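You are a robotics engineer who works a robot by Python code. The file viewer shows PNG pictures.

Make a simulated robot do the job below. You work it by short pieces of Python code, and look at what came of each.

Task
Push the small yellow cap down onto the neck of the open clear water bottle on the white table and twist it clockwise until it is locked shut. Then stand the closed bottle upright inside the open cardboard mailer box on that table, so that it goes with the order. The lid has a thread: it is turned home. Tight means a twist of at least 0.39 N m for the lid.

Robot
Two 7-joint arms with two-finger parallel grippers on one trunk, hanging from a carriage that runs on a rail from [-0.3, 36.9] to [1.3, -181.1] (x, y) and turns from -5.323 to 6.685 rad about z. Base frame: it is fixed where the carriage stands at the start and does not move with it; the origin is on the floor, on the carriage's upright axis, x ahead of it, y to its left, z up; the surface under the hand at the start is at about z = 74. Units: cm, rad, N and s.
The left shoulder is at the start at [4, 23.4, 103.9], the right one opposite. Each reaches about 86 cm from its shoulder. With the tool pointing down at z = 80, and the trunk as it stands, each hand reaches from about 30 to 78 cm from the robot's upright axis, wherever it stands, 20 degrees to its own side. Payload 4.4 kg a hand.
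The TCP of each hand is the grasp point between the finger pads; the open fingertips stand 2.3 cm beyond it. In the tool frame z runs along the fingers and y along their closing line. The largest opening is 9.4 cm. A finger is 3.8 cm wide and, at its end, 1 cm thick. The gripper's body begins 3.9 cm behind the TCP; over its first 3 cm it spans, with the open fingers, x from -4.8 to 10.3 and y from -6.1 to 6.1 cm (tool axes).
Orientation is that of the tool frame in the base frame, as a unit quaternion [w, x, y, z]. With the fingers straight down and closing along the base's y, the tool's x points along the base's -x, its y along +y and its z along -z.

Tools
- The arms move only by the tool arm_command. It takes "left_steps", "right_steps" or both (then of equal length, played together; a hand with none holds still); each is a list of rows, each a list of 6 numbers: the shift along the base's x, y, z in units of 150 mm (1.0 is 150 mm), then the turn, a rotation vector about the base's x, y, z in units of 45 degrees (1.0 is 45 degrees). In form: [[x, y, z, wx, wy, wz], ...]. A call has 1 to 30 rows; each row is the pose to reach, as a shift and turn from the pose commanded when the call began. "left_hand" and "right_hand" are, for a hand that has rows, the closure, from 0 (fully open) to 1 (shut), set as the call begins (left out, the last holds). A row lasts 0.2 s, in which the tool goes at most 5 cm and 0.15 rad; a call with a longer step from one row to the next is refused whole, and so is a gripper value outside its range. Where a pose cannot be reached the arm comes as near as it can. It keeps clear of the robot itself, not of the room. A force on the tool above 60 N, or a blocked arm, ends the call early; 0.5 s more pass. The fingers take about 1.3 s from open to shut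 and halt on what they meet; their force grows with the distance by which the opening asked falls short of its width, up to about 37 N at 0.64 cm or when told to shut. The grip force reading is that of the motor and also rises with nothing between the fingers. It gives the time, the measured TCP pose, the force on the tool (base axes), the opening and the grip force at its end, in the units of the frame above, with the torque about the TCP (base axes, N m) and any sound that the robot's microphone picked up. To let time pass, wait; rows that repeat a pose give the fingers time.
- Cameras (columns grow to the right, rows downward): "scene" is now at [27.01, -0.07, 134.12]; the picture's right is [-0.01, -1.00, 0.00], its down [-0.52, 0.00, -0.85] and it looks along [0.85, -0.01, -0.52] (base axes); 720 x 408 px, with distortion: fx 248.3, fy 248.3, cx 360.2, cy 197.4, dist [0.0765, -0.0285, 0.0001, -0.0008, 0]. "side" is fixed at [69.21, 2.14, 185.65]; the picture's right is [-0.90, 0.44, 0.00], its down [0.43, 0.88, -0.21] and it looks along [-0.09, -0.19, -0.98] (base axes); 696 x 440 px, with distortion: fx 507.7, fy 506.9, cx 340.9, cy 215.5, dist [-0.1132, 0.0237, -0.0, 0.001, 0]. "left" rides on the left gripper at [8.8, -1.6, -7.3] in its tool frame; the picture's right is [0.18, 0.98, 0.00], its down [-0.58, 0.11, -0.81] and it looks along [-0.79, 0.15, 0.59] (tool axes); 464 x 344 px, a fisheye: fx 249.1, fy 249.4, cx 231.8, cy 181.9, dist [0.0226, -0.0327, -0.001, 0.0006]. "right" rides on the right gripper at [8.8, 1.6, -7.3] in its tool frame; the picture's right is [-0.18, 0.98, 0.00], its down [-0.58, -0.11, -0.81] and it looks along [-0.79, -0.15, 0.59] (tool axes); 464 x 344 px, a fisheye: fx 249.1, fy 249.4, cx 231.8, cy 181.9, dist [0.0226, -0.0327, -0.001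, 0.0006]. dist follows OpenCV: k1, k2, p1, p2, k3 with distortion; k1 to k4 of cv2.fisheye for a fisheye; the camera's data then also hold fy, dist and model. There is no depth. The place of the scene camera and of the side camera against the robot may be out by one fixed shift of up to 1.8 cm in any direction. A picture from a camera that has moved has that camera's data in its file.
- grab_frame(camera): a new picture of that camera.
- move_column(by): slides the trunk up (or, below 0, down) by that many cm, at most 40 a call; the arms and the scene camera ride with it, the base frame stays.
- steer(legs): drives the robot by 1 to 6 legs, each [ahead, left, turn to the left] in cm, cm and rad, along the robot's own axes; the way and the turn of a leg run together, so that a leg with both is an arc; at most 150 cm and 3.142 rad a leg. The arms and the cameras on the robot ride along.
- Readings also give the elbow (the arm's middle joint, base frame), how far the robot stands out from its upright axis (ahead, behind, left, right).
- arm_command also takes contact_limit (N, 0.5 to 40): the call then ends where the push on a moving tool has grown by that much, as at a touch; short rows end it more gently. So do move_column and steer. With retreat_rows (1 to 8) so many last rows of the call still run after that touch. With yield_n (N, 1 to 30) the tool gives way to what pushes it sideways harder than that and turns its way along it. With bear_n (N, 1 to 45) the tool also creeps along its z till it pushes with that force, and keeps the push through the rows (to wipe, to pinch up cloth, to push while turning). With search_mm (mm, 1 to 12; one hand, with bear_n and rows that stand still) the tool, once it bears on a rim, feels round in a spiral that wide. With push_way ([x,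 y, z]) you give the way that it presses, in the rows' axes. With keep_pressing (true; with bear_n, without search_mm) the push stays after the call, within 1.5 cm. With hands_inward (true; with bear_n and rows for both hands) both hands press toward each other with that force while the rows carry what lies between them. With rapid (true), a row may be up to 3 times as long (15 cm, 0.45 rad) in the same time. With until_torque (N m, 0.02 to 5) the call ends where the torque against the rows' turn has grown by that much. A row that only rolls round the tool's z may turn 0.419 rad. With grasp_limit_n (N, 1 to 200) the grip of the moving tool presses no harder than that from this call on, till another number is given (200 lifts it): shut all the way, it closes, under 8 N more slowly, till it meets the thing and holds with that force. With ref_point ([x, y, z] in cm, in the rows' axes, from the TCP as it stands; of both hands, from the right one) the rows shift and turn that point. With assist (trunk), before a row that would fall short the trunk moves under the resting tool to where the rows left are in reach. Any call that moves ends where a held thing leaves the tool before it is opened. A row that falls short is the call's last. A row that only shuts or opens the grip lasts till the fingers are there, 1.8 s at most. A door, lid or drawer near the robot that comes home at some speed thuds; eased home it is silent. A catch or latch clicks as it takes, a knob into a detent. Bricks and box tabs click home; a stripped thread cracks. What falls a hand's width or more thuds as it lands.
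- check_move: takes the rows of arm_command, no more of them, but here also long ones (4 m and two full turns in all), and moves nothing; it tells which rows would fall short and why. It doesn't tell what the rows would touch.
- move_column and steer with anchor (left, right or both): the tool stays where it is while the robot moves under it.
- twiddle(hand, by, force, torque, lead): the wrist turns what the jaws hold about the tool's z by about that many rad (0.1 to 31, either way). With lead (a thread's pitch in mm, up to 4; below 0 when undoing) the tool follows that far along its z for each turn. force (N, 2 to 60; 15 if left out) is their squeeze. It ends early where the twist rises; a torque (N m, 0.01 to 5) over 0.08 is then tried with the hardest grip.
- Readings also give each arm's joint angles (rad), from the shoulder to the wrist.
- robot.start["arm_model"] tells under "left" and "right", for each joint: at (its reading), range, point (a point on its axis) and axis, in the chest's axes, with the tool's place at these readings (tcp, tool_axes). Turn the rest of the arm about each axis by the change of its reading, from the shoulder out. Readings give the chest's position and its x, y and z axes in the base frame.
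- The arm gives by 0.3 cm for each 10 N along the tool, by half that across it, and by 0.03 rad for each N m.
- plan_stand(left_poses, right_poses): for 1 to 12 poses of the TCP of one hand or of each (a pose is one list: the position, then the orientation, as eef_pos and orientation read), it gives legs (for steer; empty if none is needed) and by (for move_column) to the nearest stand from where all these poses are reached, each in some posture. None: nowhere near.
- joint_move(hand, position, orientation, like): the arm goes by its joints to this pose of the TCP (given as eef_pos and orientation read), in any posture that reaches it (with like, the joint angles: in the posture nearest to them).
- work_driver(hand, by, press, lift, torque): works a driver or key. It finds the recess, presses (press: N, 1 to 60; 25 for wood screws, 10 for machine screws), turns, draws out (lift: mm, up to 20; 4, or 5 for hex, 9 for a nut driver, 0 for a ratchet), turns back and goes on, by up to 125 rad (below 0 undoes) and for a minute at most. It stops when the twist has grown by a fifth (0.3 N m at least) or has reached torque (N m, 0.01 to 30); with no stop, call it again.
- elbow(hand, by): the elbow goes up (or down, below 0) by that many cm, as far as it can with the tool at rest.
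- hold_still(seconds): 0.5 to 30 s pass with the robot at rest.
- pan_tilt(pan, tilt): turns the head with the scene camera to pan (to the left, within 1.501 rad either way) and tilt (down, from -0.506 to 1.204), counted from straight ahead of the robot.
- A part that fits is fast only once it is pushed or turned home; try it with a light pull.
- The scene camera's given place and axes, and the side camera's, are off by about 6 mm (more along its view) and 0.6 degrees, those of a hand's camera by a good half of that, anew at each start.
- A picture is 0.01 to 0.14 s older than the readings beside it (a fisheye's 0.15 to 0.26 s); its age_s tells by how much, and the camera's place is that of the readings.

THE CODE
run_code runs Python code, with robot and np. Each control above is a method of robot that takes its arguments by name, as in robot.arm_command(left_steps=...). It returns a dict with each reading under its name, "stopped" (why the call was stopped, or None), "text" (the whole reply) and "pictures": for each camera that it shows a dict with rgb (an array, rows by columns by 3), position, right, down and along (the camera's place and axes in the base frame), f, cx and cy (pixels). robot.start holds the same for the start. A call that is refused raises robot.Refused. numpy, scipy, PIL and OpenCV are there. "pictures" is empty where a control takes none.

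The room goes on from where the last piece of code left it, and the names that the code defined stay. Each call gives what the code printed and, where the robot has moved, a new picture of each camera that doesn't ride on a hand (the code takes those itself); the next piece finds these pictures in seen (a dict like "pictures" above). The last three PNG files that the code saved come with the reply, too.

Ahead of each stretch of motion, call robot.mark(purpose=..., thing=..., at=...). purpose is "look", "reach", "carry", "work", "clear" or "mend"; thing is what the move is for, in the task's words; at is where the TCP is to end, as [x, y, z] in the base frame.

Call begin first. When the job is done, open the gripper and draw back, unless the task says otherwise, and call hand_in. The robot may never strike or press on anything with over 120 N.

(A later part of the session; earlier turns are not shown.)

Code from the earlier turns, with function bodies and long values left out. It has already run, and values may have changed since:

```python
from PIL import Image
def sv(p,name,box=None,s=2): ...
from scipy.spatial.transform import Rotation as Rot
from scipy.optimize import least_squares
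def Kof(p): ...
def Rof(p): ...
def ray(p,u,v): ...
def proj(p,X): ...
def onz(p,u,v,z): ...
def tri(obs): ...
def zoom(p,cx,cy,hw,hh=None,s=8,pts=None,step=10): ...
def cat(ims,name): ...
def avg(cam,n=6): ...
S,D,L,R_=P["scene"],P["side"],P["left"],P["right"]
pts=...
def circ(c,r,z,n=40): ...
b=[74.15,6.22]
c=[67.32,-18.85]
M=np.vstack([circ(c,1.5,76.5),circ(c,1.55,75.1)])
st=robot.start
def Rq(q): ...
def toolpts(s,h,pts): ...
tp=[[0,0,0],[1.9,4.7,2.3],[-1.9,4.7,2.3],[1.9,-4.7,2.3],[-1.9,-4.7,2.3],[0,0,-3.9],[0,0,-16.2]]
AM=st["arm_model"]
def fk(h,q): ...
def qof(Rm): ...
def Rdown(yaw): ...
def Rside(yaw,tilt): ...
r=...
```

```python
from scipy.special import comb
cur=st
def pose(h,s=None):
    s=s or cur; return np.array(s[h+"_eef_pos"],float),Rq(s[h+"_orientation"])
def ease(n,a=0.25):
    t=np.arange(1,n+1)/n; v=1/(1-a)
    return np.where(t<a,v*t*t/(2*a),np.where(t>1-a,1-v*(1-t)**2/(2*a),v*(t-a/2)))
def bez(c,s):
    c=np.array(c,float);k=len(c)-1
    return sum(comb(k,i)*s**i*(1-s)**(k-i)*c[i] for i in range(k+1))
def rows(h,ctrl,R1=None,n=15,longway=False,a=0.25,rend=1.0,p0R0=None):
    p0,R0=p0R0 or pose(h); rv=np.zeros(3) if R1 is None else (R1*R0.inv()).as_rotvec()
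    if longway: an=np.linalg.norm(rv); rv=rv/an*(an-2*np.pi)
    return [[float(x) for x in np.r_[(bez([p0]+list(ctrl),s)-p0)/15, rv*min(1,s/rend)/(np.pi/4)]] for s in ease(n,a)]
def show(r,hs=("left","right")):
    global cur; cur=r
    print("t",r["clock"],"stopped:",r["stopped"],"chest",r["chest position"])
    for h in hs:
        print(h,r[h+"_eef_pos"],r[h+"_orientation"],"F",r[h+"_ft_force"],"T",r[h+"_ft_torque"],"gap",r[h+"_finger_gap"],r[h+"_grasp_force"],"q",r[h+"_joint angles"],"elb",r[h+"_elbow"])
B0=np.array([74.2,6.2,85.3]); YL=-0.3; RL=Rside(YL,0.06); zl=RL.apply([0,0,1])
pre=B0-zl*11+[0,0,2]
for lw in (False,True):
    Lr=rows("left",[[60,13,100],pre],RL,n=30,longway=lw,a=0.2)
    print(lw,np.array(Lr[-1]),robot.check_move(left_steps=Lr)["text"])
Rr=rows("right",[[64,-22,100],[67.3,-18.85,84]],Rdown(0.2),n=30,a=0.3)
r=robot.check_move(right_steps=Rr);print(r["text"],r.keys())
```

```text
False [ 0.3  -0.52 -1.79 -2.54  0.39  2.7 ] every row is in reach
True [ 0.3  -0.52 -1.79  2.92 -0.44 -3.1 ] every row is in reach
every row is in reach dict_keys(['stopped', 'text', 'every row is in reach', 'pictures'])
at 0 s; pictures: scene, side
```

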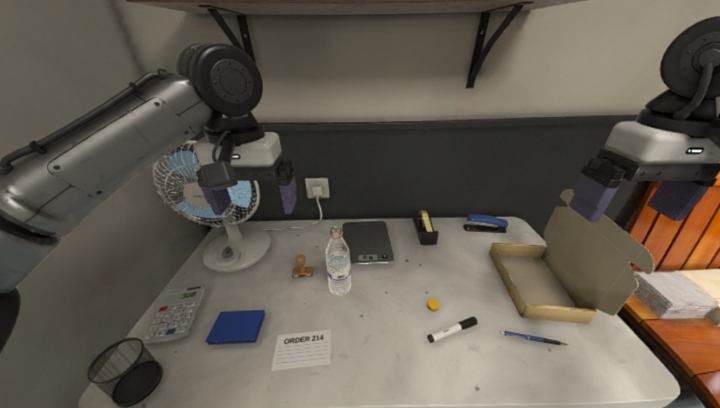

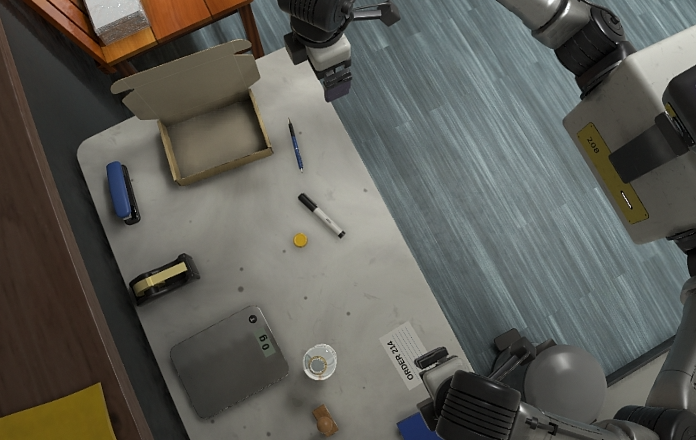

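```python
def ik(h,q,p,Rm,chest):
    q=np.array(q,float); lo,hi=np.array(AM[h]["range"]).T
    for _ in range(60):
        def err(q):
            a,b,_=fk(h,q); return np.r_[(p-chest-a)/30,(Rm*Rot.from_matrix(b).inv()).as_rotvec()]
        e=err(q)
        if np.linalg.norm(e)<1e-4: break
        J=np.array([(e-err(q+np.eye(7)[i]*1e-5))/1e-5 for i in range(7)]).T
        q=np.clip(q+J.T@np.linalg.solve(J@J.T+1e-4*np.eye(6),e),lo,hi)
    return q,np.linalg.norm(e)
def sim(h,rs,every=3,q=None,p0R0=None):
    p0,R0=p0R0 or pose(h); q=cur[h+"_joint angles"] if q is None else q; ch=np.array(cur["chest position"])
    for i,r in enumerate(rs):
        p=p0+np.array(r[:3])*15; Rm=Rot.from_rotvec(np.array(r[3:])*np.pi/4)*R0
        q,e=ik(h,q,p,Rm,ch)
        if i%every==every-1:
            pts=fk(h,q)[2]+ch; print(i,p,q,round(e,3),"elb",pts[3],"wr",pts[5],"cam",p+Rm.apply([9,0,-7.3]))
    return q
for lw in (False,True):
    print(lw); sim("left",rows("left",[[60,13,100],pre],RL,n=30,longway=lw,a=0.2))
q=sim("right",Rr,10)
pr=(np.array([67.3,-18.85,78]),Rdown(0.2))
sim("right",rows("right",[[62,-15,105],[62,-5,100]],None,n=10,p0R0=pr),5,q,pr)
```

```text
False
2 [ 59.28  16.94 113.9 ] [ 1.89  0.45 -1.35  1.19  1.78 -1.97  0.9 ] 0.0 elb [ 37.02  37.   115.73] wr [ 59.41  17.96 130.06] cam [ 50.35  16.82 121.28]
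5 [ 59.47  16.16 111.16] [ 1.81  0.51 -1.29  1.27  1.85 -1.82  1.13] 0.0 elb [ 36.95  39.22 112.81] wr [ 59.54  20.19 126.85] cam [ 50.81  15.7  118.85]
8 [ 59.8   15.14 107.58] [ 1.68  0.61 -1.23  1.4   1.89 -1.57  1.41] 0.0 elb [ 36.16  42.33 108.66] wr [ 58.88  22.83 121.81] cam [ 51.61  14.43 115.75]
11 [ 60.22  14.14 104.1 ] [ 1.55  0.69 -1.19  1.54  1.86 -1.27  1.68] 0.0 elb [ 34.69  45.14 104.51] wr [ 57.37  24.63 116.11] cam [ 52.54  13.42 112.74]
14 [ 60.74  13.16 100.69] [ 1.42  0.76 -1.18  1.67  1.76 -0.94  1.98] 0.0 elb [ 32.92  47.25 100.81] wr [ 55.27  25.23 110.02] cam [ 53.56  12.69 109.78]
17 [61.34 12.2  97.38] [ 1.32  0.8  -1.22  1.79  1.48 -0.61  2.42] 0.0 elb [31.49 48.36 97.93] wr [ 52.93  24.41 103.92] cam [ 54.58  12.19 106.79]
20 [62.04 11.26 94.15] [ 1.    0.72 -0.96  1.86  0.88 -0.59  3.  ] 0.0 elb [30.24 46.06 89.34] wr [50.74 22.15 98.16] cam [ 55.56  11.88 103.74]
23 [62.83 10.34 91.01] [ 0.57  0.3  -0.43  1.88  0.48 -0.79  3.  ] 0.0 elb [26.05 33.42 75.17] wr [49.07 18.65 93.08] cam [ 56.46  11.66 100.61]
26 [63.48  9.67 88.71] [ 0.43 -0.   -0.23  1.85  0.23 -0.78  3.  ] 0.0 elb [22.52 22.72 71.23] wr [48.37 15.39 89.88] cam [57.07 11.5  98.19]
29 [63.71  9.44 87.96] [ 0.4  -0.1  -0.17  1.84  0.15 -0.75  3.  ] 0.0 elb [21.43 19.14 70.91] wr [48.26 14.22 88.94] cam [57.26 11.44 97.38]
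True
2 [ 59.28  16.94 113.9 ] [ 1.93  0.42 -1.42  1.2   1.72 -2.01  0.74] 0.0 elb [ 36.94  36.01 116.97] wr [ 59.07  15.79 130.05] cam [ 50.21  17.12 121.11]
5 [ 59.47  16.16 111.16] [ 1.94  0.4  -1.52  1.29  1.6  -2.01  0.54] 0.0 elb [ 37.27  35.06 117.03] wr [ 58.1   11.77 126.69] cam [ 50.27  16.91 118.17]
8 [ 59.8   15.14 107.58] [ 1.94  0.37 -1.65  1.43  1.4  -1.97  0.31] 0.0 elb [ 37.67  34.11 116.8 ] wr [ 55.9    7.33 121.23] cam [ 50.65  16.69 114.52]
11 [ 60.22  14.14 104.1 ] [ 1.95  0.35 -1.79  1.58  1.19 -1.9   0.11] 0.0 elb [ 37.95  33.41 116.65] wr [ 53.08   4.47 114.96] cam [ 51.35  16.43 111.19]
14 [ 60.74  13.16 100.69] [ 1.96  0.33 -1.95  1.72  0.95 -1.8  -0.06] 0.0 elb [ 38.15  32.79 116.57] wr [ 50.21   3.53 108.37] cam [ 52.34  16.   108.16]
17 [61.34 12.2  97.38] [ 1.97  0.31 -2.13  1.83  0.69 -1.68 -0.2 ] 0.0 elb [ 38.32  32.18 116.54] wr [ 47.87   4.48 102.  ] cam [ 53.52  15.31 105.35]
20 [62.04 11.26 94.15] [ 1.98  0.28 -2.32  1.89  0.4  -1.53 -0.31] 0.0 elb [ 38.5   31.51 116.5 ] wr [46.57  7.01 96.4 ] cam [ 54.8   14.29 102.68]
23 [62.83 10.34 91.01] [ 1.98  0.25 -2.5   1.89  0.09 -1.37 -0.4 ] 0.0 elb [ 38.71  30.75 116.39] wr [46.66 10.51 91.97] cam [ 56.08  12.98 100.05]
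26 [63.48  9.67 88.71] [ 1.95  0.27 -2.57  1.86 -0.17 -1.22 -0.52] 0.0 elb [ 38.92  31.82 115.04] wr [47.72 13.31 89.56] cam [56.98 11.84 98.06]
29 [63.71  9.44 87.96] [ 1.93  0.29 -2.57  1.84 -0.26 -1.16 -0.57] 0.0 elb [ 38.95  32.62 114.3 ] wr [48.26 14.21 88.93] cam [57.26 11.44 97.38]
9 [ 58.48 -28.43 108.17] [ 1.97  0.71 -1.63  1.36 -1.32  1.82 -2.52] 0.0 elb [ 32.11 -45.59 115.43] wr [ 58.47 -28.44 124.37] cam [ 49.49 -28.9  115.47]
19 [ 65.07 -21.12  92.45] [ 1.71  0.52 -1.7   1.21 -1.44  1.56 -2.61] 0.0 elb [ 37.83 -39.21 108.42] wr [ 65.07 -21.13 108.65] cam [ 56.17 -22.44  99.75]
29 [ 67.3  -18.85  84.  ] [ 1.59  0.42 -1.73  1.06 -1.49  1.45 -2.7 ] 0.0 elb [ 39.54 -35.72 103.96] wr [ 67.3  -18.85 100.2 ] cam [ 58.48 -20.64  91.3 ]
4 [ 63.33 -13.46  97.  ] [ 1.78  0.4  -1.66  1.23 -1.39  1.62 -2.52] 0.0 elb [ 39.02 -35.22 110.9 ] wr [ 63.32 -13.47 113.2 ] cam [ 54.5  -15.25 104.3 ]
9 [ 62.  -5. 100.] [ 1.81  0.23 -1.64  1.16 -1.35  1.66 -2.41] 0.0 elb [ 40.13 -29.06 112.69] wr [ 62.    -5.01 116.2 ] cam [ 53.18  -6.79 107.3 ]
at 0 s; pictures: none, as the robot has not moved
```

```python
robot.mark(purpose="reach",thing="water bottle (left hand) and yellow cap (right hand)",at=[float(x) for x in pre])
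Lr=rows("left",[[60,13,100],pre],RL,n=30,longway=True,a=0.2)
Rr=rows("right",[[65,-21,102],[67.3,-18.85,84]],Rdown(0.2),n=30,a=0.3)
r=robot.arm_command(left_steps=Lr,right_steps=Rr,left_hand=0,right_hand=0.4)
show(r); print(r["text"])
P1={c:avg(c) for c in ["left","right"]}; s1=r
sv(P1["left"],"a.png",s=2.5);sv(P1["right"],"b.png",s=2.5)
```

```text
t 6.5 stopped: None chest [0.04, 0.02, 103.97]
left [63.76, 9.41, 87.96] [0.101, 0.72, -0.107, 0.679] F [0.6, -0.2, 0.4] T [0.0, -0.02, 0.0] gap 9.4 0.1 q [1.667, 0.532, -2.147, 1.838, -0.314, -1.052, -0.991] elb [37.55, 39.87, 105.5]
right [67.43, -18.71, 84.0] [0.002, -0.101, 0.995, -0.001] F [-0.1, -0.3, 0.1] T [0.02, -0.06, 0.0] gap 5.61 0.1 q [1.621, 0.403, -1.81, 1.059, -1.424, 1.401, -2.705] elb [39.59, -35.43, 104.98]
clock: 6.5
left_eef_pos: [63.76, 9.41, 87.96]
left_orientation: [0.101, 0.72, -0.107, 0.679]
left_ft_force: [0.6, -0.2, 0.4]
left_ft_torque: [0.0, -0.02, 0.0]
left_finger_gap: 9.4
left_grasp_force: 0.1
left_joint angles: [1.667, 0.532, -2.147, 1.838, -0.314, -1.052, -0.991]
left_elbow: [37.55, 39.87, 105.5]
right_eef_pos: [67.43, -18.71, 84.0]
right_orientation: [0.002, -0.101, 0.995, -0.001]
right_ft_force: [-0.1, -0.3, 0.1]
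right_ft_torque: [0.02, -0.06, 0.0]
right_finger_gap: 5.61
right_grasp_force: 0.1
right_joint angles: [1.621, 0.403, -1.81, 1.059, -1.424, 1.401, -2.705]
right_elbow: [39.59, -35.43, 104.98]
left joints allow a turn about the tool's z of: [2.443, -5.934]
right joints allow a turn about the tool's z of: [5.76, -0.175]
trunk travel left (down, up): [-25.6, 51.4]
robot x, y, heading: [-0.13, 0.09, 0.001]
stands out: [72.7, 9.4, 48.0, 43.2]
chest position: [0.04, 0.02, 103.97]
chest axes: [[1.0, 0.0, 0.0002], [0.0, 1.0, 0.0001], [-0.0002, -0.0001, 1.0]]
head pan, tilt: [-0.007, 0.55]
at 6 s; pictures: scene, side, a.png, b.png
```

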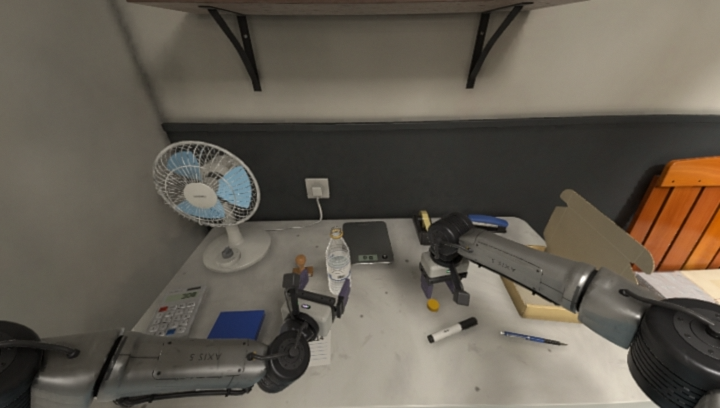

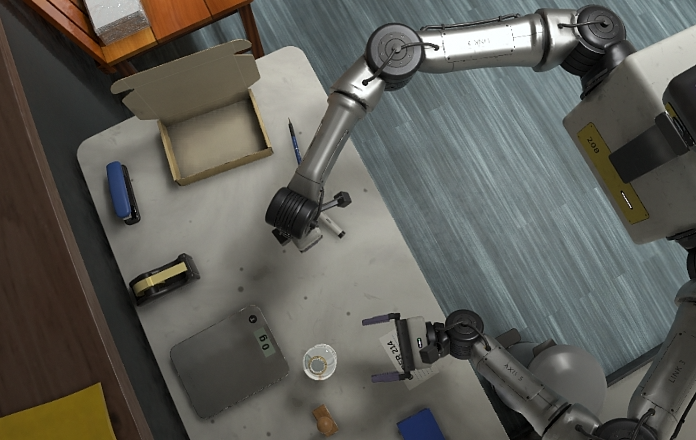

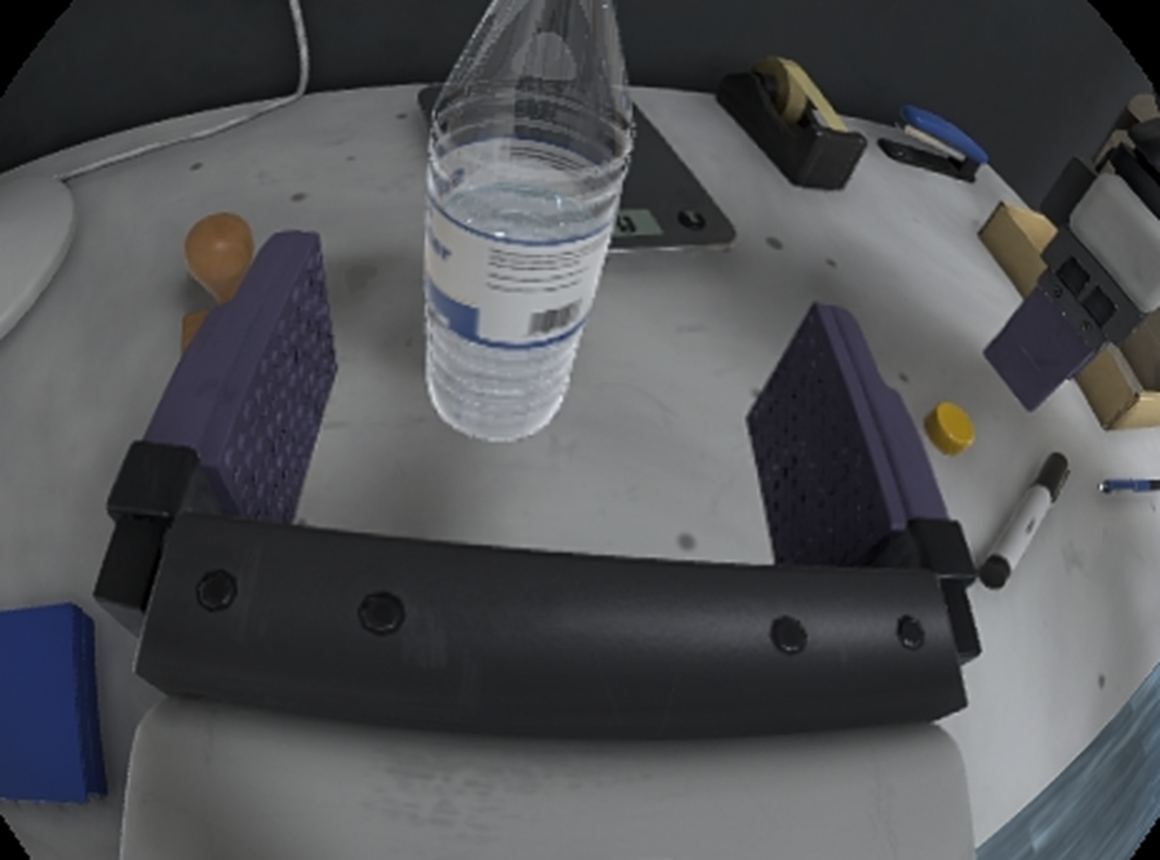

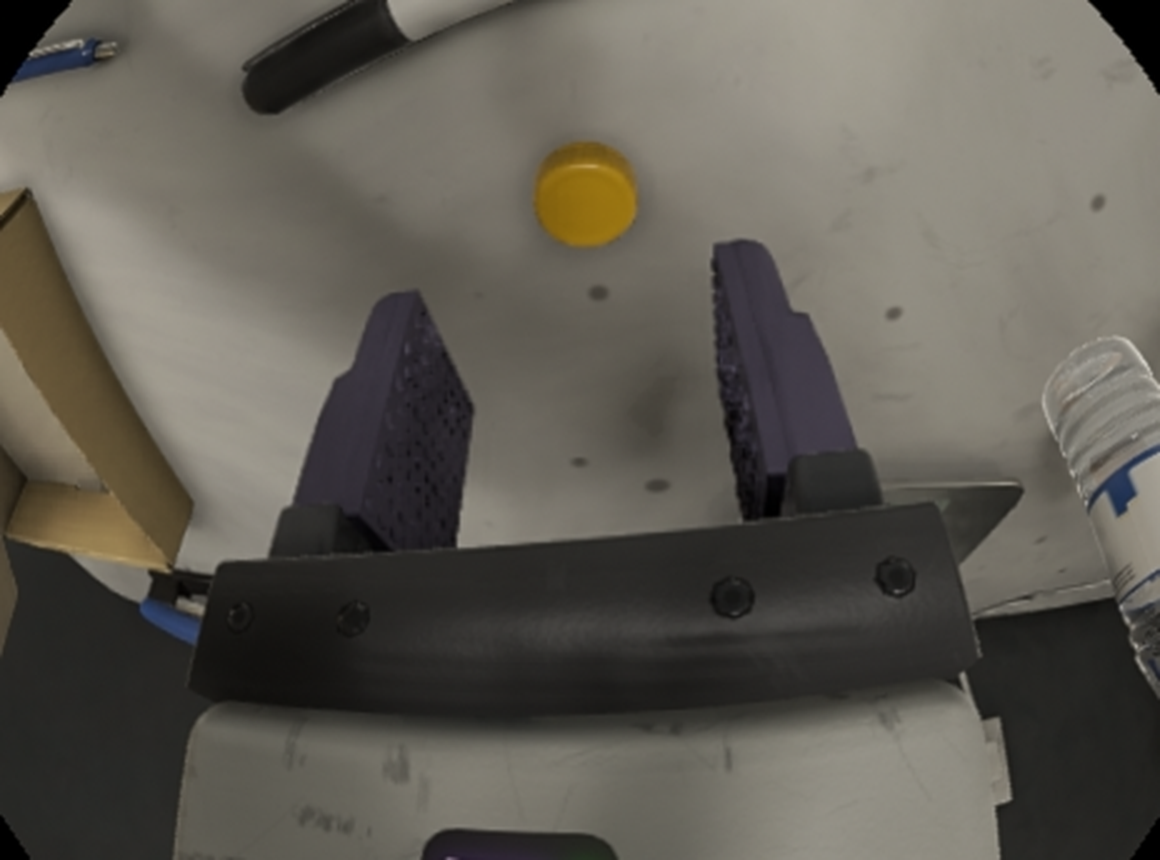

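```python
from scipy.ndimage import gaussian_filter, map_coordinates
L1,R1=P1["left"],P1["right"]
def blob(p,u,v,w=4,sig=1.2):
    g=np.asarray(p["rgb"],float).mean(2); d=gaussian_filter(g,sig*3)-gaussian_filter(g,sig)
    x,y=int(round(u)),int(round(v))
    if x<w+2 or y<w+2 or x>g.shape[1]-w-3 or y>g.shape[0]-w-3: return None
    s=d[y-w:y+w+1,x-w:x+w+1]; j,i=np.unravel_index(s.argmax(),s.shape); x+=i-w;y+=j-w
    if i in(0,2*w) or j in (0,2*w): return None
    dx=0.5*(d[y,x-1]-d[y,x+1])/(d[y,x-1]-2*d[y,x]+d[y,x+1]); dy=0.5*(d[y-1,x]-d[y+1,x])/(d[y-1,x]-2*d[y,x]+d[y+1,x])
    return x+dx,y+dy,d[y,x]
spots={"A":onz(R1,239,117,75),"B":onz(R1,231.5,184.5,75),"C":onz(R1,262.5,194,75),"D":onz(R1,357,125,75),"E":onz(R1,439,81,75),"F":onz(L1,119,78.5,75),"G":onz(L1,78.5,66,75)}
views={"S":(S,[0.7,-0.5,0]),"D":(D,[1.8,0.3,0]),"L0":(L,[0,0,0]),"R0":(R_,[0,0,0]),"L1":(L1,[0,0,0]),"R1":(R1,[0,0,0])}
OB={}
rowsim=[]
for vn,(p,off) in views.items():
    ims=[]
    for k,X in spots.items():
        u,v=proj(p,X+off)[0]; b=blob(p,u,v,5,2 if vn=="R1" else 1.1)
        if b: OB[(vn,k)]=b
        ims.append(zoom(p,u,v,12,s=5,pts=[b[:2]] if b else None,step=1000))
    cat(ims,"t.png"); rowsim.append(np.array(Image.open("t.png")))
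Image.fromarray(np.vstack(rowsim)).save("a.png")
print(spots)
for k,v in OB.items(): print(k,np.array(v))
def fing(g): return [[sx*1.9,sy*g/2,2.3] for sx in(1,-1) for sy in (1,-1)]+[[1.9,sy*g/2,z] for sy in (1,-1) for z in (1,0,-1,-2)]+[[-1.9,sy*g/2,z] for sy in (1,-1) for z in (1,0,-1,-2)]
cat([zoom(R1,235,140,100,90,s=6,pts=proj(R1,toolpts(s1,"right",fing(5.61))))],"b.png")
cat([zoom(R_,240,160,140,80,s=5,pts=proj(R_,toolpts(st,"right",fing(9.4))))],"c.png")
```

```text
{'A': array([ 71.59, -18.1 ,  75.  ]), 'B': array([ 81.19, -18.56,  75.  ]), 'C': array([ 83.05, -14.84,  75.  ]), 'D': array([71.69, -7.34, 75.  ]), 'E': array([65.18, -0.53, 75.  ]), 'F': array([91.35, 16.96, 75.  ]), 'G': array([97.43, 24.63, 75.  ])}
('S', 'A') [426.15 292.06  13.16]
('S', 'B') [419.84 264.48  11.4 ]
('S', 'C') [406.43 260.21  18.48]
('S', 'D') [385.94 292.11  12.54]
('S', 'E') [361.08 315.4   18.4 ]
('S', 'G') [297.49 234.82   6.41]
('D', 'A') [283.68 250.9   19.85]
('D', 'B') [241.05 268.77  22.66]
('D', 'C') [240.28 288.77  25.88]
('D', 'D') [305.09 297.53  23.29]
('D', 'E') [347.92 313.18  27.54]
('L0', 'A') [61.14 47.71 16.22]
('L0', 'B') [66.85 84.15 13.16]
('L0', 'C') [81.57 90.66 21.47]
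('L0', 'D') [104.93  45.61  20.05]
('L0', 'E') [136.44  15.02  24.74]
('R0', 'A') [318.76  65.1   15.11]
('R0', 'B') [315.5  101.08  14.39]
('R0', 'D') [364.51  63.97  14.48]
('R0', 'E') [393.9   39.35  16.52]
('R0', 'F') [417.78 121.26   8.85]
('R0', 'G') [429.4  134.86   5.43]
('L1', 'D') [317.18 157.92   4.1 ]
('L1', 'F') [118.99  78.4   19.97]
('L1', 'G') [78.12 66.13 17.61]
('R1', 'A') [238.94 116.85  18.33]
('R1', 'B') [231.36 184.49  12.82]
('R1', 'C') [262.48 193.93  18.33]
('R1', 'D') [357.01 124.98  22.7 ]
('R1', 'E') [438.75  80.66  21.95]
('R1', 'G') [425.13 228.59   1.23]
at 6 s; pictures: a.png, b.png, c.png
```

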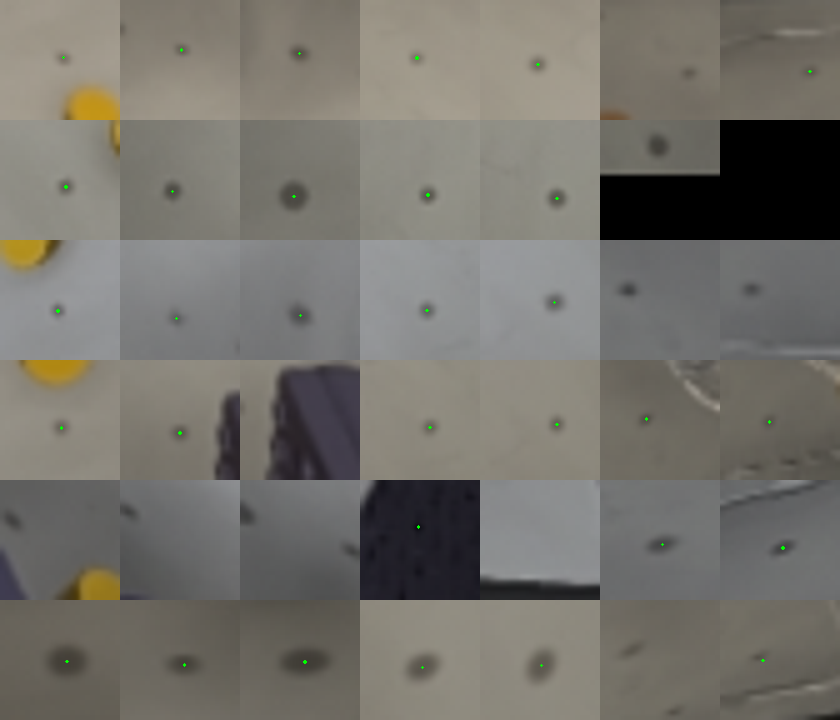

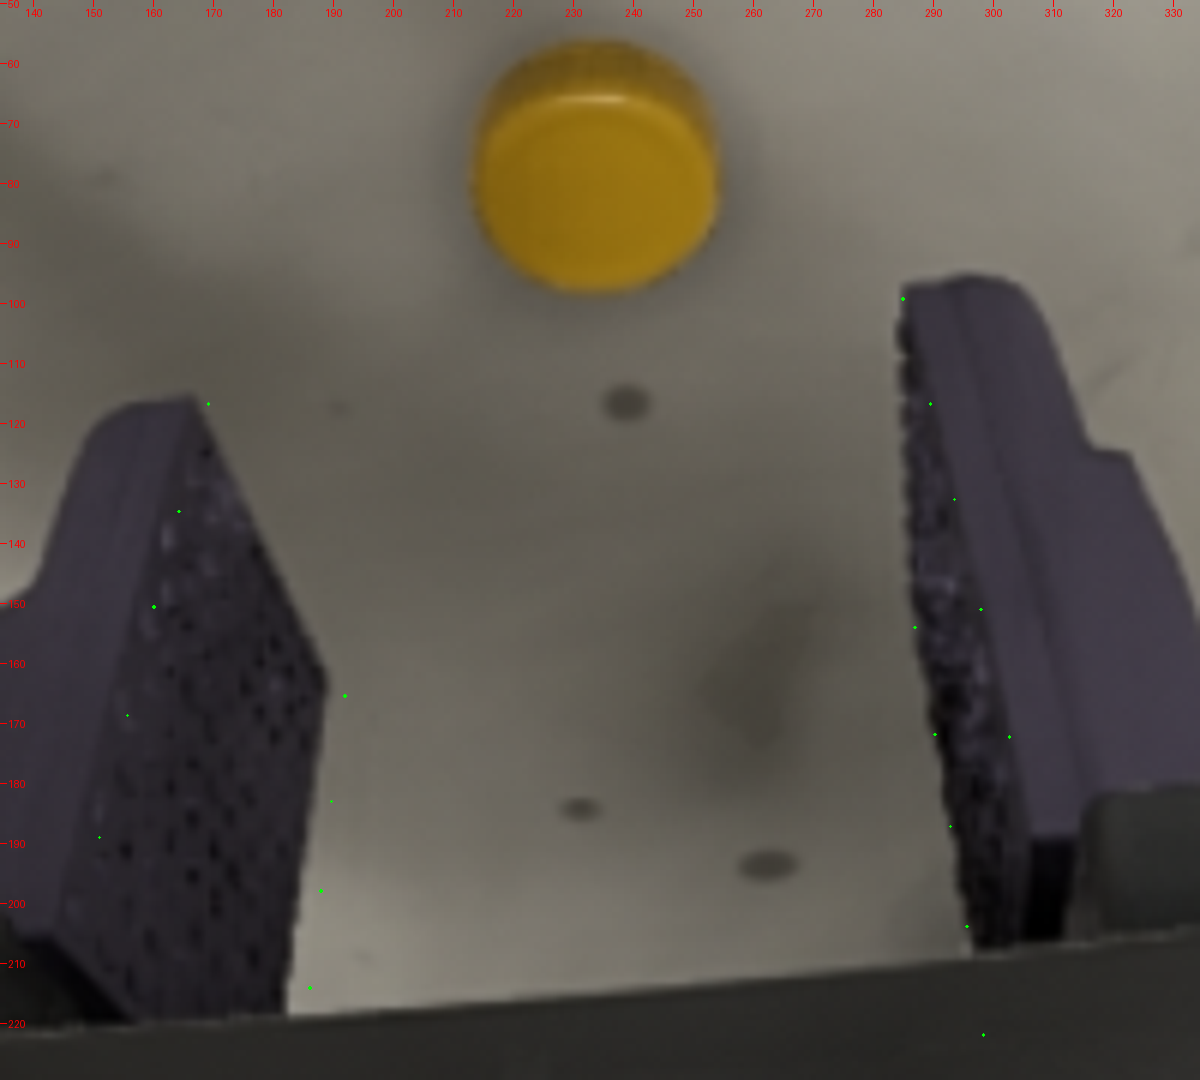

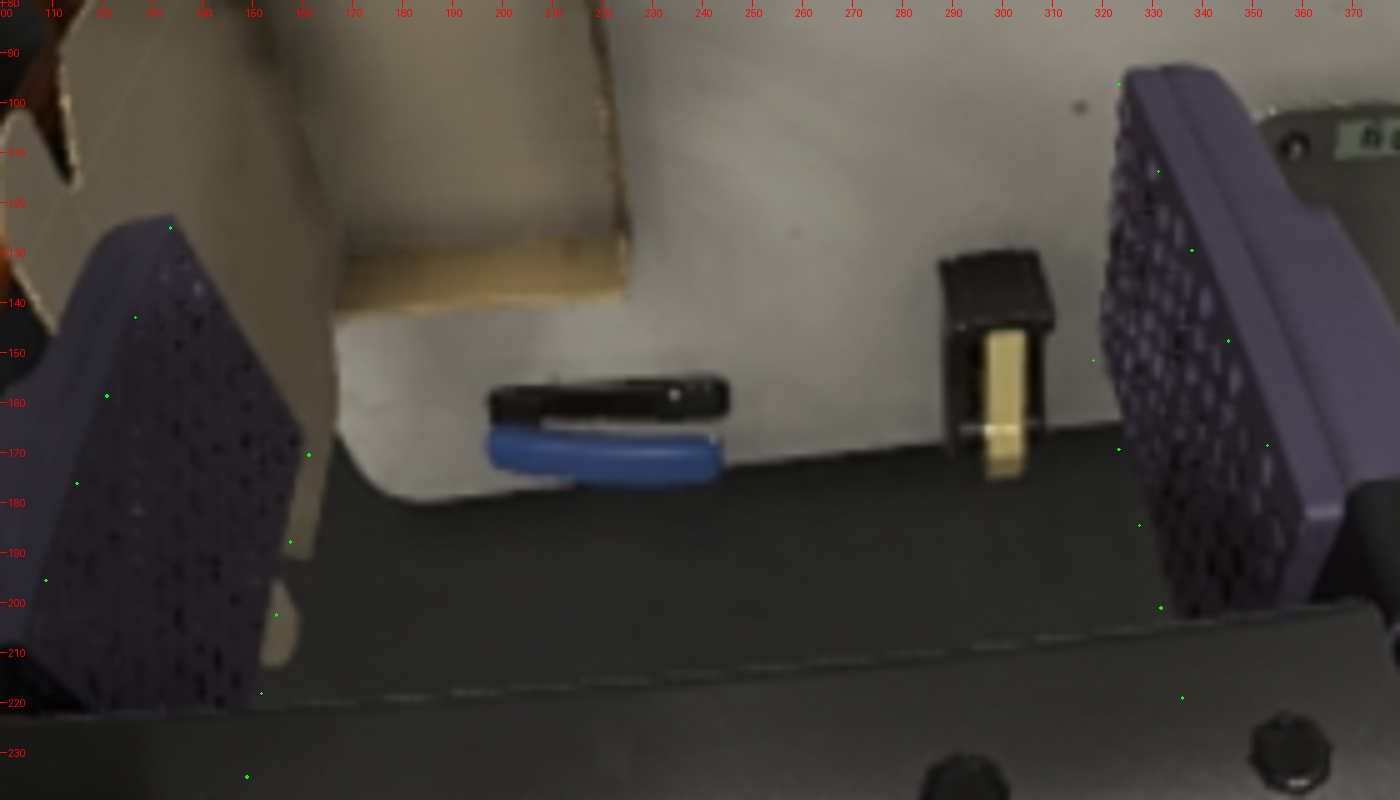

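```python
del OB[("L1","D")],OB[("R1","G")]
for k,(u,v) in {"A":(361.5,151),"B":(332.5,105),"C":(309.5,97),"E":(274.5,216.5)}.items(): OB[("L1",k)]=blob(L1,u,v,4,1.3)
for k in "FG":
    u,v=proj(L,spots[k])[0]; OB[("L0",k)]=blob(L,u-6,v-2,4,1.1)
u,v=proj(S,spots["F"]+[0.7,-0.5,0])[0]; OB[("S","F")]=blob(S,u+5,v+2,4,1.1)
FO=[("R1",5.61,1,-1,166.5,115.3),("R1",5.61,1,1,284.8,97),("R1",5.61,-1,-1,189.3,163),("R0",9.41,1,-1,134,122.6),("R0",9.41,1,1,324.5,93.6),("R0",9.41,-1,-1,160.5,167.5),("R0",9.41,-1,1,319.5,148),
    ("L1",9.4,1,-1,127.3,93),("L1",9.4,-1,-1,135,147),("L1",9.4,1,1,325,121),("L1",9.4,-1,1,298.3,166.3)]
XO={("S","cap"):(433,303.3),("D","cap"):(300,239.4),("L0","cap"):(54,33.3),("R0","cap"):(318,50.2),("R1","cap"):(233.7,81.8),
    ("S","ring"):(336,232.8),("D","ring"):(317.4,364.8),("L0","ring"):(140,116.5),("R0","ring"):(449.5,126)}
V={"S":(S,"S",st),"D":(D,"D",st),"L0":(L,"L",st),"R0":(R_,"R",st),"L1":(L1,"L",s1),"R1":(R1,"R",s1)}
def corr(p,e):
    q=dict(p); Rm=Rof(p); q["position"]=np.array(p["position"])+Rm.T@e[:3]; Rn=Rot.from_rotvec(e[3:]).as_matrix()@Rm
    q["right"],q["down"],q["along"]=Rn; return q
X0={"cap":[67.3,-18.85,76.3],"ring":[74.15,6.2,94.3]}
def BA():
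    cams="SDLR"; sk=list(spots); xk=list(X0); vk=[v for v in V if V[v][1] in "LR"]
    def un(x):
        E={c:x[6*i:6*i+6] for i,c in enumerate(cams)}; o=24; zt=x[o]; f=x[o+1:o+4]; o+=4
        Sp={k:np.r_[x[o+2*i:o+2*i+2],zt] for i,k in enumerate(sk)}; o+=2*len(sk)
        Xs={k:x[o+3*i:o+3*i+3] for i,k in enumerate(xk)}; o+=3*len(xk)
        N={k:x[o+6*i:o+6*i+6] for i,k in enumerate(vk)}
        return E,zt,f,Sp,Xs,N
    def res(x):
        E,zt,f,Sp,Xs,N=un(x); r=[]
        C0={v:corr(V[v][0],E[V[v][1]]) for v in V}; C={v:(corr(C0[v],N[v]) if v in N else C0[v]) for v in V}
        for (v,k),o in OB.items(): r+=list((proj(C[v],Sp[k])[0]-o[:2])/0.25)
        for (v,k),o in XO.items(): r+=list((proj(C[v],Xs[k])[0]-o[:2])/0.6)
        for v,g,sx,sy,u,w in FO:
            h="left" if v[0]=="L" else "right"
            r+=list((proj(C0[v],toolpts(V[v][2],h,[[sx*(1.9+f[0]),sy*(g/2+f[1]),2.3+f[2]]]))[0]-[u,w])/1.0)
        for c,sp,sr in [("S",1,.01),("D",1,.01),("L",.25,.005),("R",.25,.005)]: r+=list(E[c][:3]/sp)+list(E[c][3:]/sr)
        for v in N: r+=list(N[v][:3]/0.06)+list(N[v][3:]/0.002)
        r+=list(f/0.06)
        return np.array(r)
    x0=np.r_[np.zeros(24),75,0,0,0,np.ravel([spots[k][:2] for k in sk]),np.ravel([X0[k] for k in xk]),np.zeros(6*len(vk))]
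    s=least_squares(res,x0,x_scale="jac"); cov=np.linalg.inv(s.jac.T@s.jac)
    print("cost",2*s.cost,len(s.fun)-len(x0),"sd zt",cov[24,24]**.5, "max",np.abs(s.fun).max(),np.abs(s.fun).argmax())
    return un(s.x)
E,zt,ff,Sp,Xs,N=BA()
np.set_printoptions(precision=3,suppress=True)
print(E,zt,ff,Xs,N,sep="\n")
Lc=corr(L1,E["L"])
cat([zoom(L1,230,120,130,100,s=5,pts=proj(Lc,np.vstack([toolpts(s1,"left",fing(9.4))]+[circ(Xs["ring"],3.1,zt+h) for h in (1,6.5,11,14)])))],"a.png")
```

```text
cost 43.28838053625611 91 sd zt 0.10930008525769104 max 1.9591815398966048 96
{'S': array([-1.005,  0.282, -1.341, -0.001, -0.001, -0.009]), 'D': array([ 0.922, -0.159, -0.917, -0.003,  0.001,  0.003]), 'L': array([ 0.318, -0.003,  0.39 ,  0.008, -0.007, -0.007]), 'R': array([0.094, 0.132, 0.085, 0.002, 0.004, 0.001])}
73.88565010200449
[-0.06   0.048 -0.028]
{'cap': array([ 68.329, -18.589,  75.104]), 'ring': array([75.15 ,  6.829, 93.709])}
{'L0': array([ 0.027,  0.024, -0.004,  0.001, -0.001, -0.   ]), 'R0': array([ 0.024,  0.026,  0.015,  0.001,  0.   , -0.   ]), 'L1': array([ 0.069,  0.025,  0.005,  0.001, -0.001, -0.002]), 'R1': array([ 0.011, -0.023,  0.028, -0.001, -0.   ,  0.   ])}
at 6 s; pictures: a.png
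```

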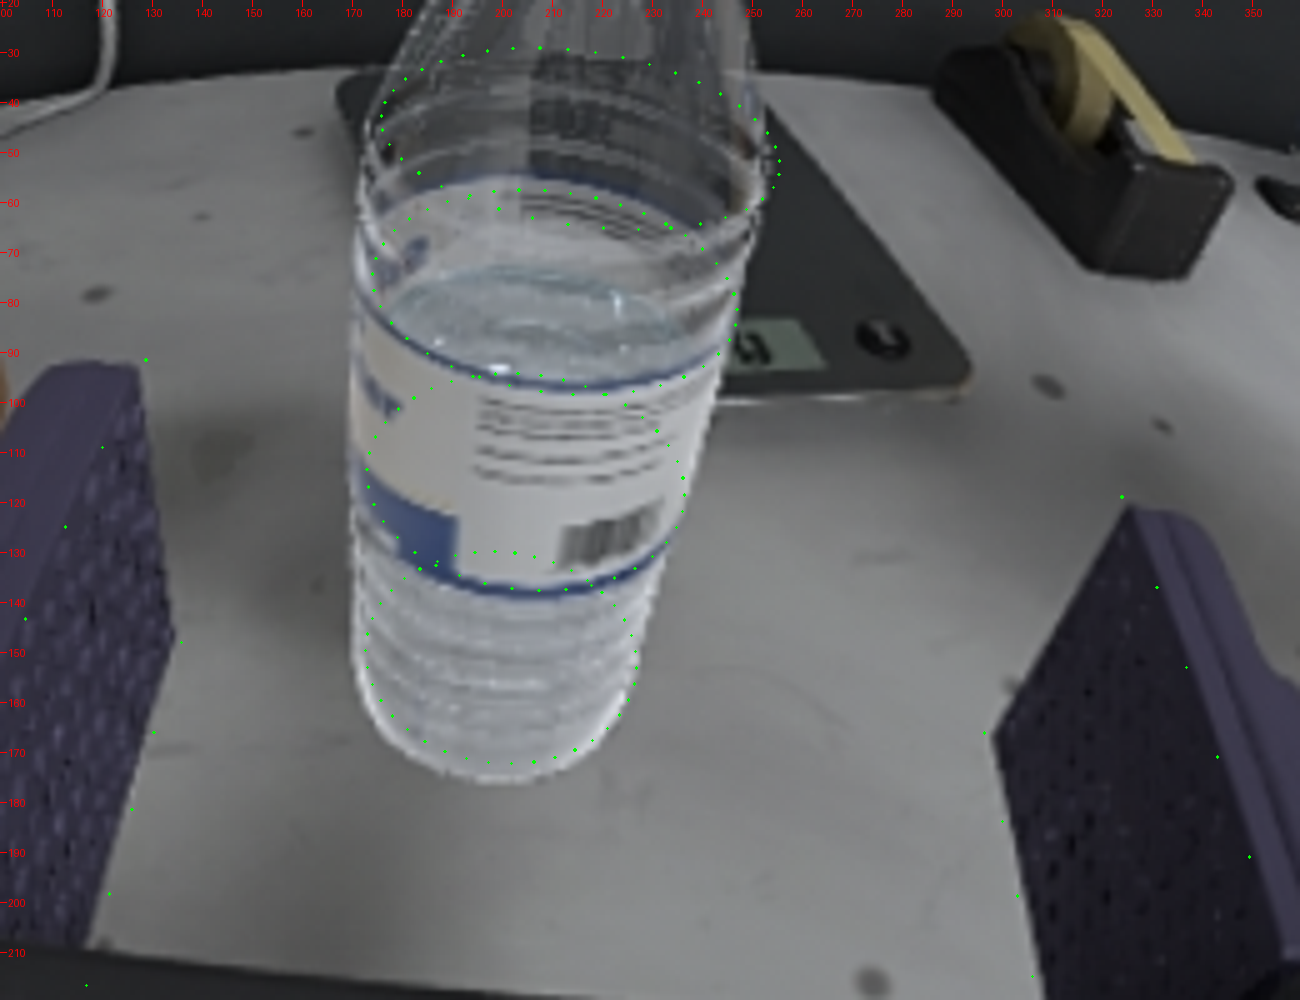

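```python
from scipy.spatial import ConvexHull
def yel(p):
    a=np.asarray(p["rgb"],float); return (a[...,0]-a[...,2])/(a[...,0]+a[...,2]+10)
def contour(p,u,v,rmax,n=60):
    y=yel(p); out=[]
    for a in np.linspace(0,2*np.pi,n,endpoint=False):
        t=np.arange(0,rmax,0.1); s=map_coordinates(y,[v+t*np.sin(a),u+t*np.cos(a)],order=1)
        th=(np.median(s[:20])+s[-5:].mean())/2; i=np.argmax(s<th); out.append((u+t[i]*np.cos(a),v+t[i]*np.sin(a)))
    return np.array(out)
def hulld(pp,c):
    eq=ConvexHull(pp).equations; return (c@eq[:,:2].T+eq[:,2]).max(1)
def capm(x,y,z,r,h): return np.vstack([circ((x,y),r,z,90),circ((x,y),r,z+h-0.12,90),circ((x,y),r-0.12,z+h,90)])
Rc=corr(R1,E["R"]); Lc=corr(corr(L1,E["L"]),N["L1"])
c1=contour(R1,233.5,78,28); c2=contour(L1,380,171,15)
s=least_squares(lambda x:np.r_[hulld(proj(Rc,capm(x[0],x[1],zt,x[2],x[3])),c1),hulld(proj(Lc,capm(x[4],x[5],zt,x[2],x[3])),c2)],[68.3,-18.6,1.5,1.2,68.3,-18.6])
print(s.x,s.fun.std()); cp=s.x
M=capm(cp[0],cp[1],zt,cp[2],cp[3])[::3]
cat([zoom(R1,233,78,28,s=12,pts=proj(Rc,M)),zoom(L1,380,171,20,s=12,pts=proj(Lc,M))],"a.png")
Sc,Dc,R0c=corr(S,E["S"]),corr(D,E["D"]),corr(R_,E["R"])
mp={id(S):Sc,id(D):Dc,id(R_):R0c}
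BX={}
for n,o in pts.items(): BX[n]=tri([(mp[id(a)],b,c) for a,b,c in o]); print(n,BX[n])
```

```text
[ 68.531 -18.609   1.497   1.106  68.369 -18.79 ] 1.2583586845388042
top near-left (array([ 65.422, -39.76 ,  79.23 ]), [0.22, 0.14, 0.26])
bot near-left (array([ 65.261, -40.183,  74.298]), [0.08, 0.12, 0.19])
top far-left (array([ 88.205, -42.673,  78.381]), [0.11, 0.1, 0.2])
top near-right (array([ 63.739, -55.288,  78.966]), [0.23, 0.12, 0.32])
top far-right (array([ 86.434, -58.141,  78.698]), [0.18, 0.18])
lid notch near (array([ 64.387, -55.673,  94.224]), [0.08, 0.12, 0.09])
lid notch far (array([ 85.712, -57.762,  94.523]), [0.0, 0.0])
at 6 s; pictures: a.png
```

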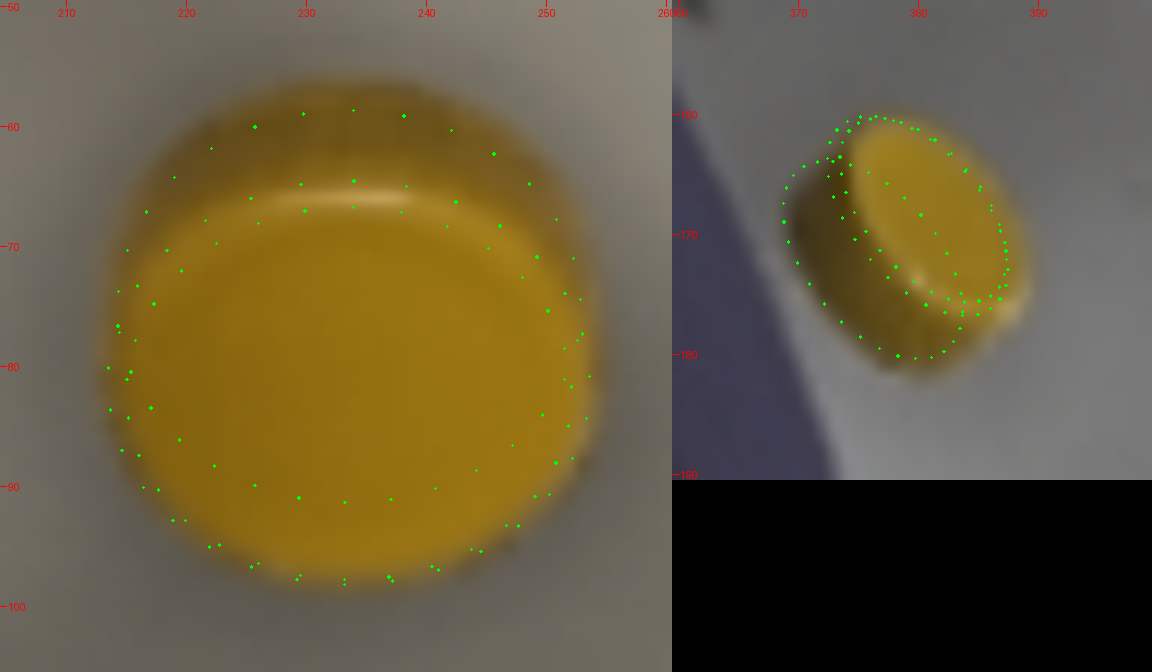

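```python
def contour(p,u,v,rmax,n=60):
    y=yel(p); out=[]
    for a in np.linspace(0,2*np.pi,n,endpoint=False):
        t=np.arange(0,rmax,0.1); s=map_coordinates(y,[v+t*np.sin(a),u+t*np.cos(a)],order=1)
        th=(np.median(s[:20])+s[-5:].mean())/2; i=np.where(s>th)[0].max(); out.append((u+t[i]*np.cos(a),v+t[i]*np.sin(a)))
    return np.array(out)
c1=contour(R1,233.5,78,28); c2=contour(L1,380,171,15)
s=least_squares(lambda x:np.r_[hulld(proj(Rc,capm(x[0],x[1],zt,x[2],x[3])),c1),hulld(proj(Lc,capm(x[4],x[5],zt,x[2],x[3])),c2)],[68.3,-18.6,1.5,1.2,68.3,-18.6])
print(s.x,s.fun.std()); cp=s.x
M=capm(cp[0],cp[1],zt,cp[2],cp[3])[::3]
cat([zoom(R1,233,78,28,s=12,pts=proj(Rc,M)),zoom(L1,380,171,20,s=12,pts=proj(Lc,M))],"a.png")
```

```text
[ 68.4   -18.601   1.479   1.25   68.336 -18.689] 0.27006198308280077
at 6 s; pictures: a.png
```

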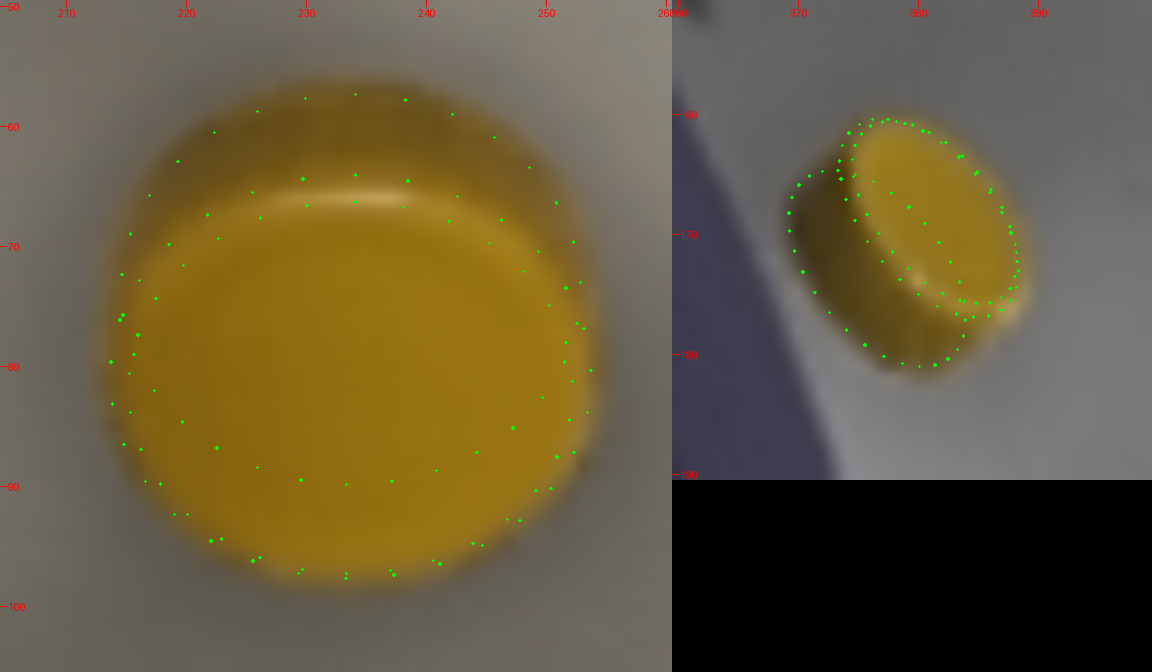

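```python
for h,a,b in [("right",st,R_),("right",s1,R1),("left",st,L),("left",s1,L1)]:
    p,Rm=pose(h,a); print(h,Rm.inv().apply(b["position"]-p), p, fk(h,a[h+"_joint angles"])[0]+a["chest position"])
B0=np.array([75.15,6.88,84.3]); GL=B0-zl*0.5
GR=np.array([68.38,-18.6,76.5])
robot.mark(purpose="reach",thing="yellow cap (right hand) and water bottle (left hand)",at=[float(x) for x in GR])
Lr=rows("left",[GL-zl*7+[0,0,0.3],GL],RL,n=10,a=0.35)
Rr=rows("right",[GR+[0,0,3.5],GR],Rdown(0.2),n=10,a=0.35)
r=robot.arm_command(left_steps=Lr,right_steps=Rr,right_hand=0.52)
show(r); s2=r
P2={c:avg(c) for c in ["left","right"]}; L2,R2=P2["left"],P2["right"]
Rc=corr(R2,E["R"]); M=capm(cp[0],cp[1],zt,1.5,1.25)[::3]
sv(L2,"a.png",s=2)
cat([zoom(R2,235,140,90,70,s=7,pts=proj(Rc,np.vstack([M,toolpts(s2,"right",fing(s2["right_finger_gap"]))])))],"b.png")
for h,a,b in [("right",s2,R2),("left",s2,L2)]:
    p,Rm=pose(h,a); print(h,Rm.inv().apply(b["position"]-p), p, fk(h,a[h+"_joint angles"])[0]+a["chest position"])
```

```text
right [ 8.73  1.69 -7.09] [ 53.45 -34.2  117.02] [ 53.522 -34.069 116.917]
right [ 8.765  1.613 -7.207] [ 67.43 -18.71  84.  ] [ 67.41  -18.649  83.838]
left [ 8.796 -1.838 -7.24 ] [ 59.23  17.2  114.82] [ 59.208  17.04  114.839]
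left [ 8.733 -1.676 -7.211] [63.76  9.41 87.96] [63.668  9.363 87.874]
t 8.9 stopped: None chest [0.01, 0.01, 103.89]
left [74.68, 6.9, 84.3] [0.105, 0.72, -0.111, 0.677] F [0.4, 0.1, -0.1] T [0.02, 0.0, -0.04] gap 9.4 0.1 q [1.545, 0.33, -2.105, 1.311, -0.4, -0.768, -0.843] elb [40.04, 33.11, 101.39]
right [68.27, -18.74, 76.43] [-0.003, -0.096, 0.995, -0.001] F [-0.2, -0.3, 0.4] T [0.0, 0.02, 0.0] gap 4.49 0.0 q [1.499, 0.342, -1.822, 0.92, -1.454, 1.318, -2.765] elb [40.25, -33.02, 100.51]
right [ 8.689  1.582 -7.119] [ 68.27 -18.74  76.43] [ 68.262 -18.708  76.297]
left [ 8.783 -1.645 -7.255] [74.68  6.9  84.3 ] [74.587  6.875 84.272]
at 9 s; pictures: scene, side, a.png, b.png
```

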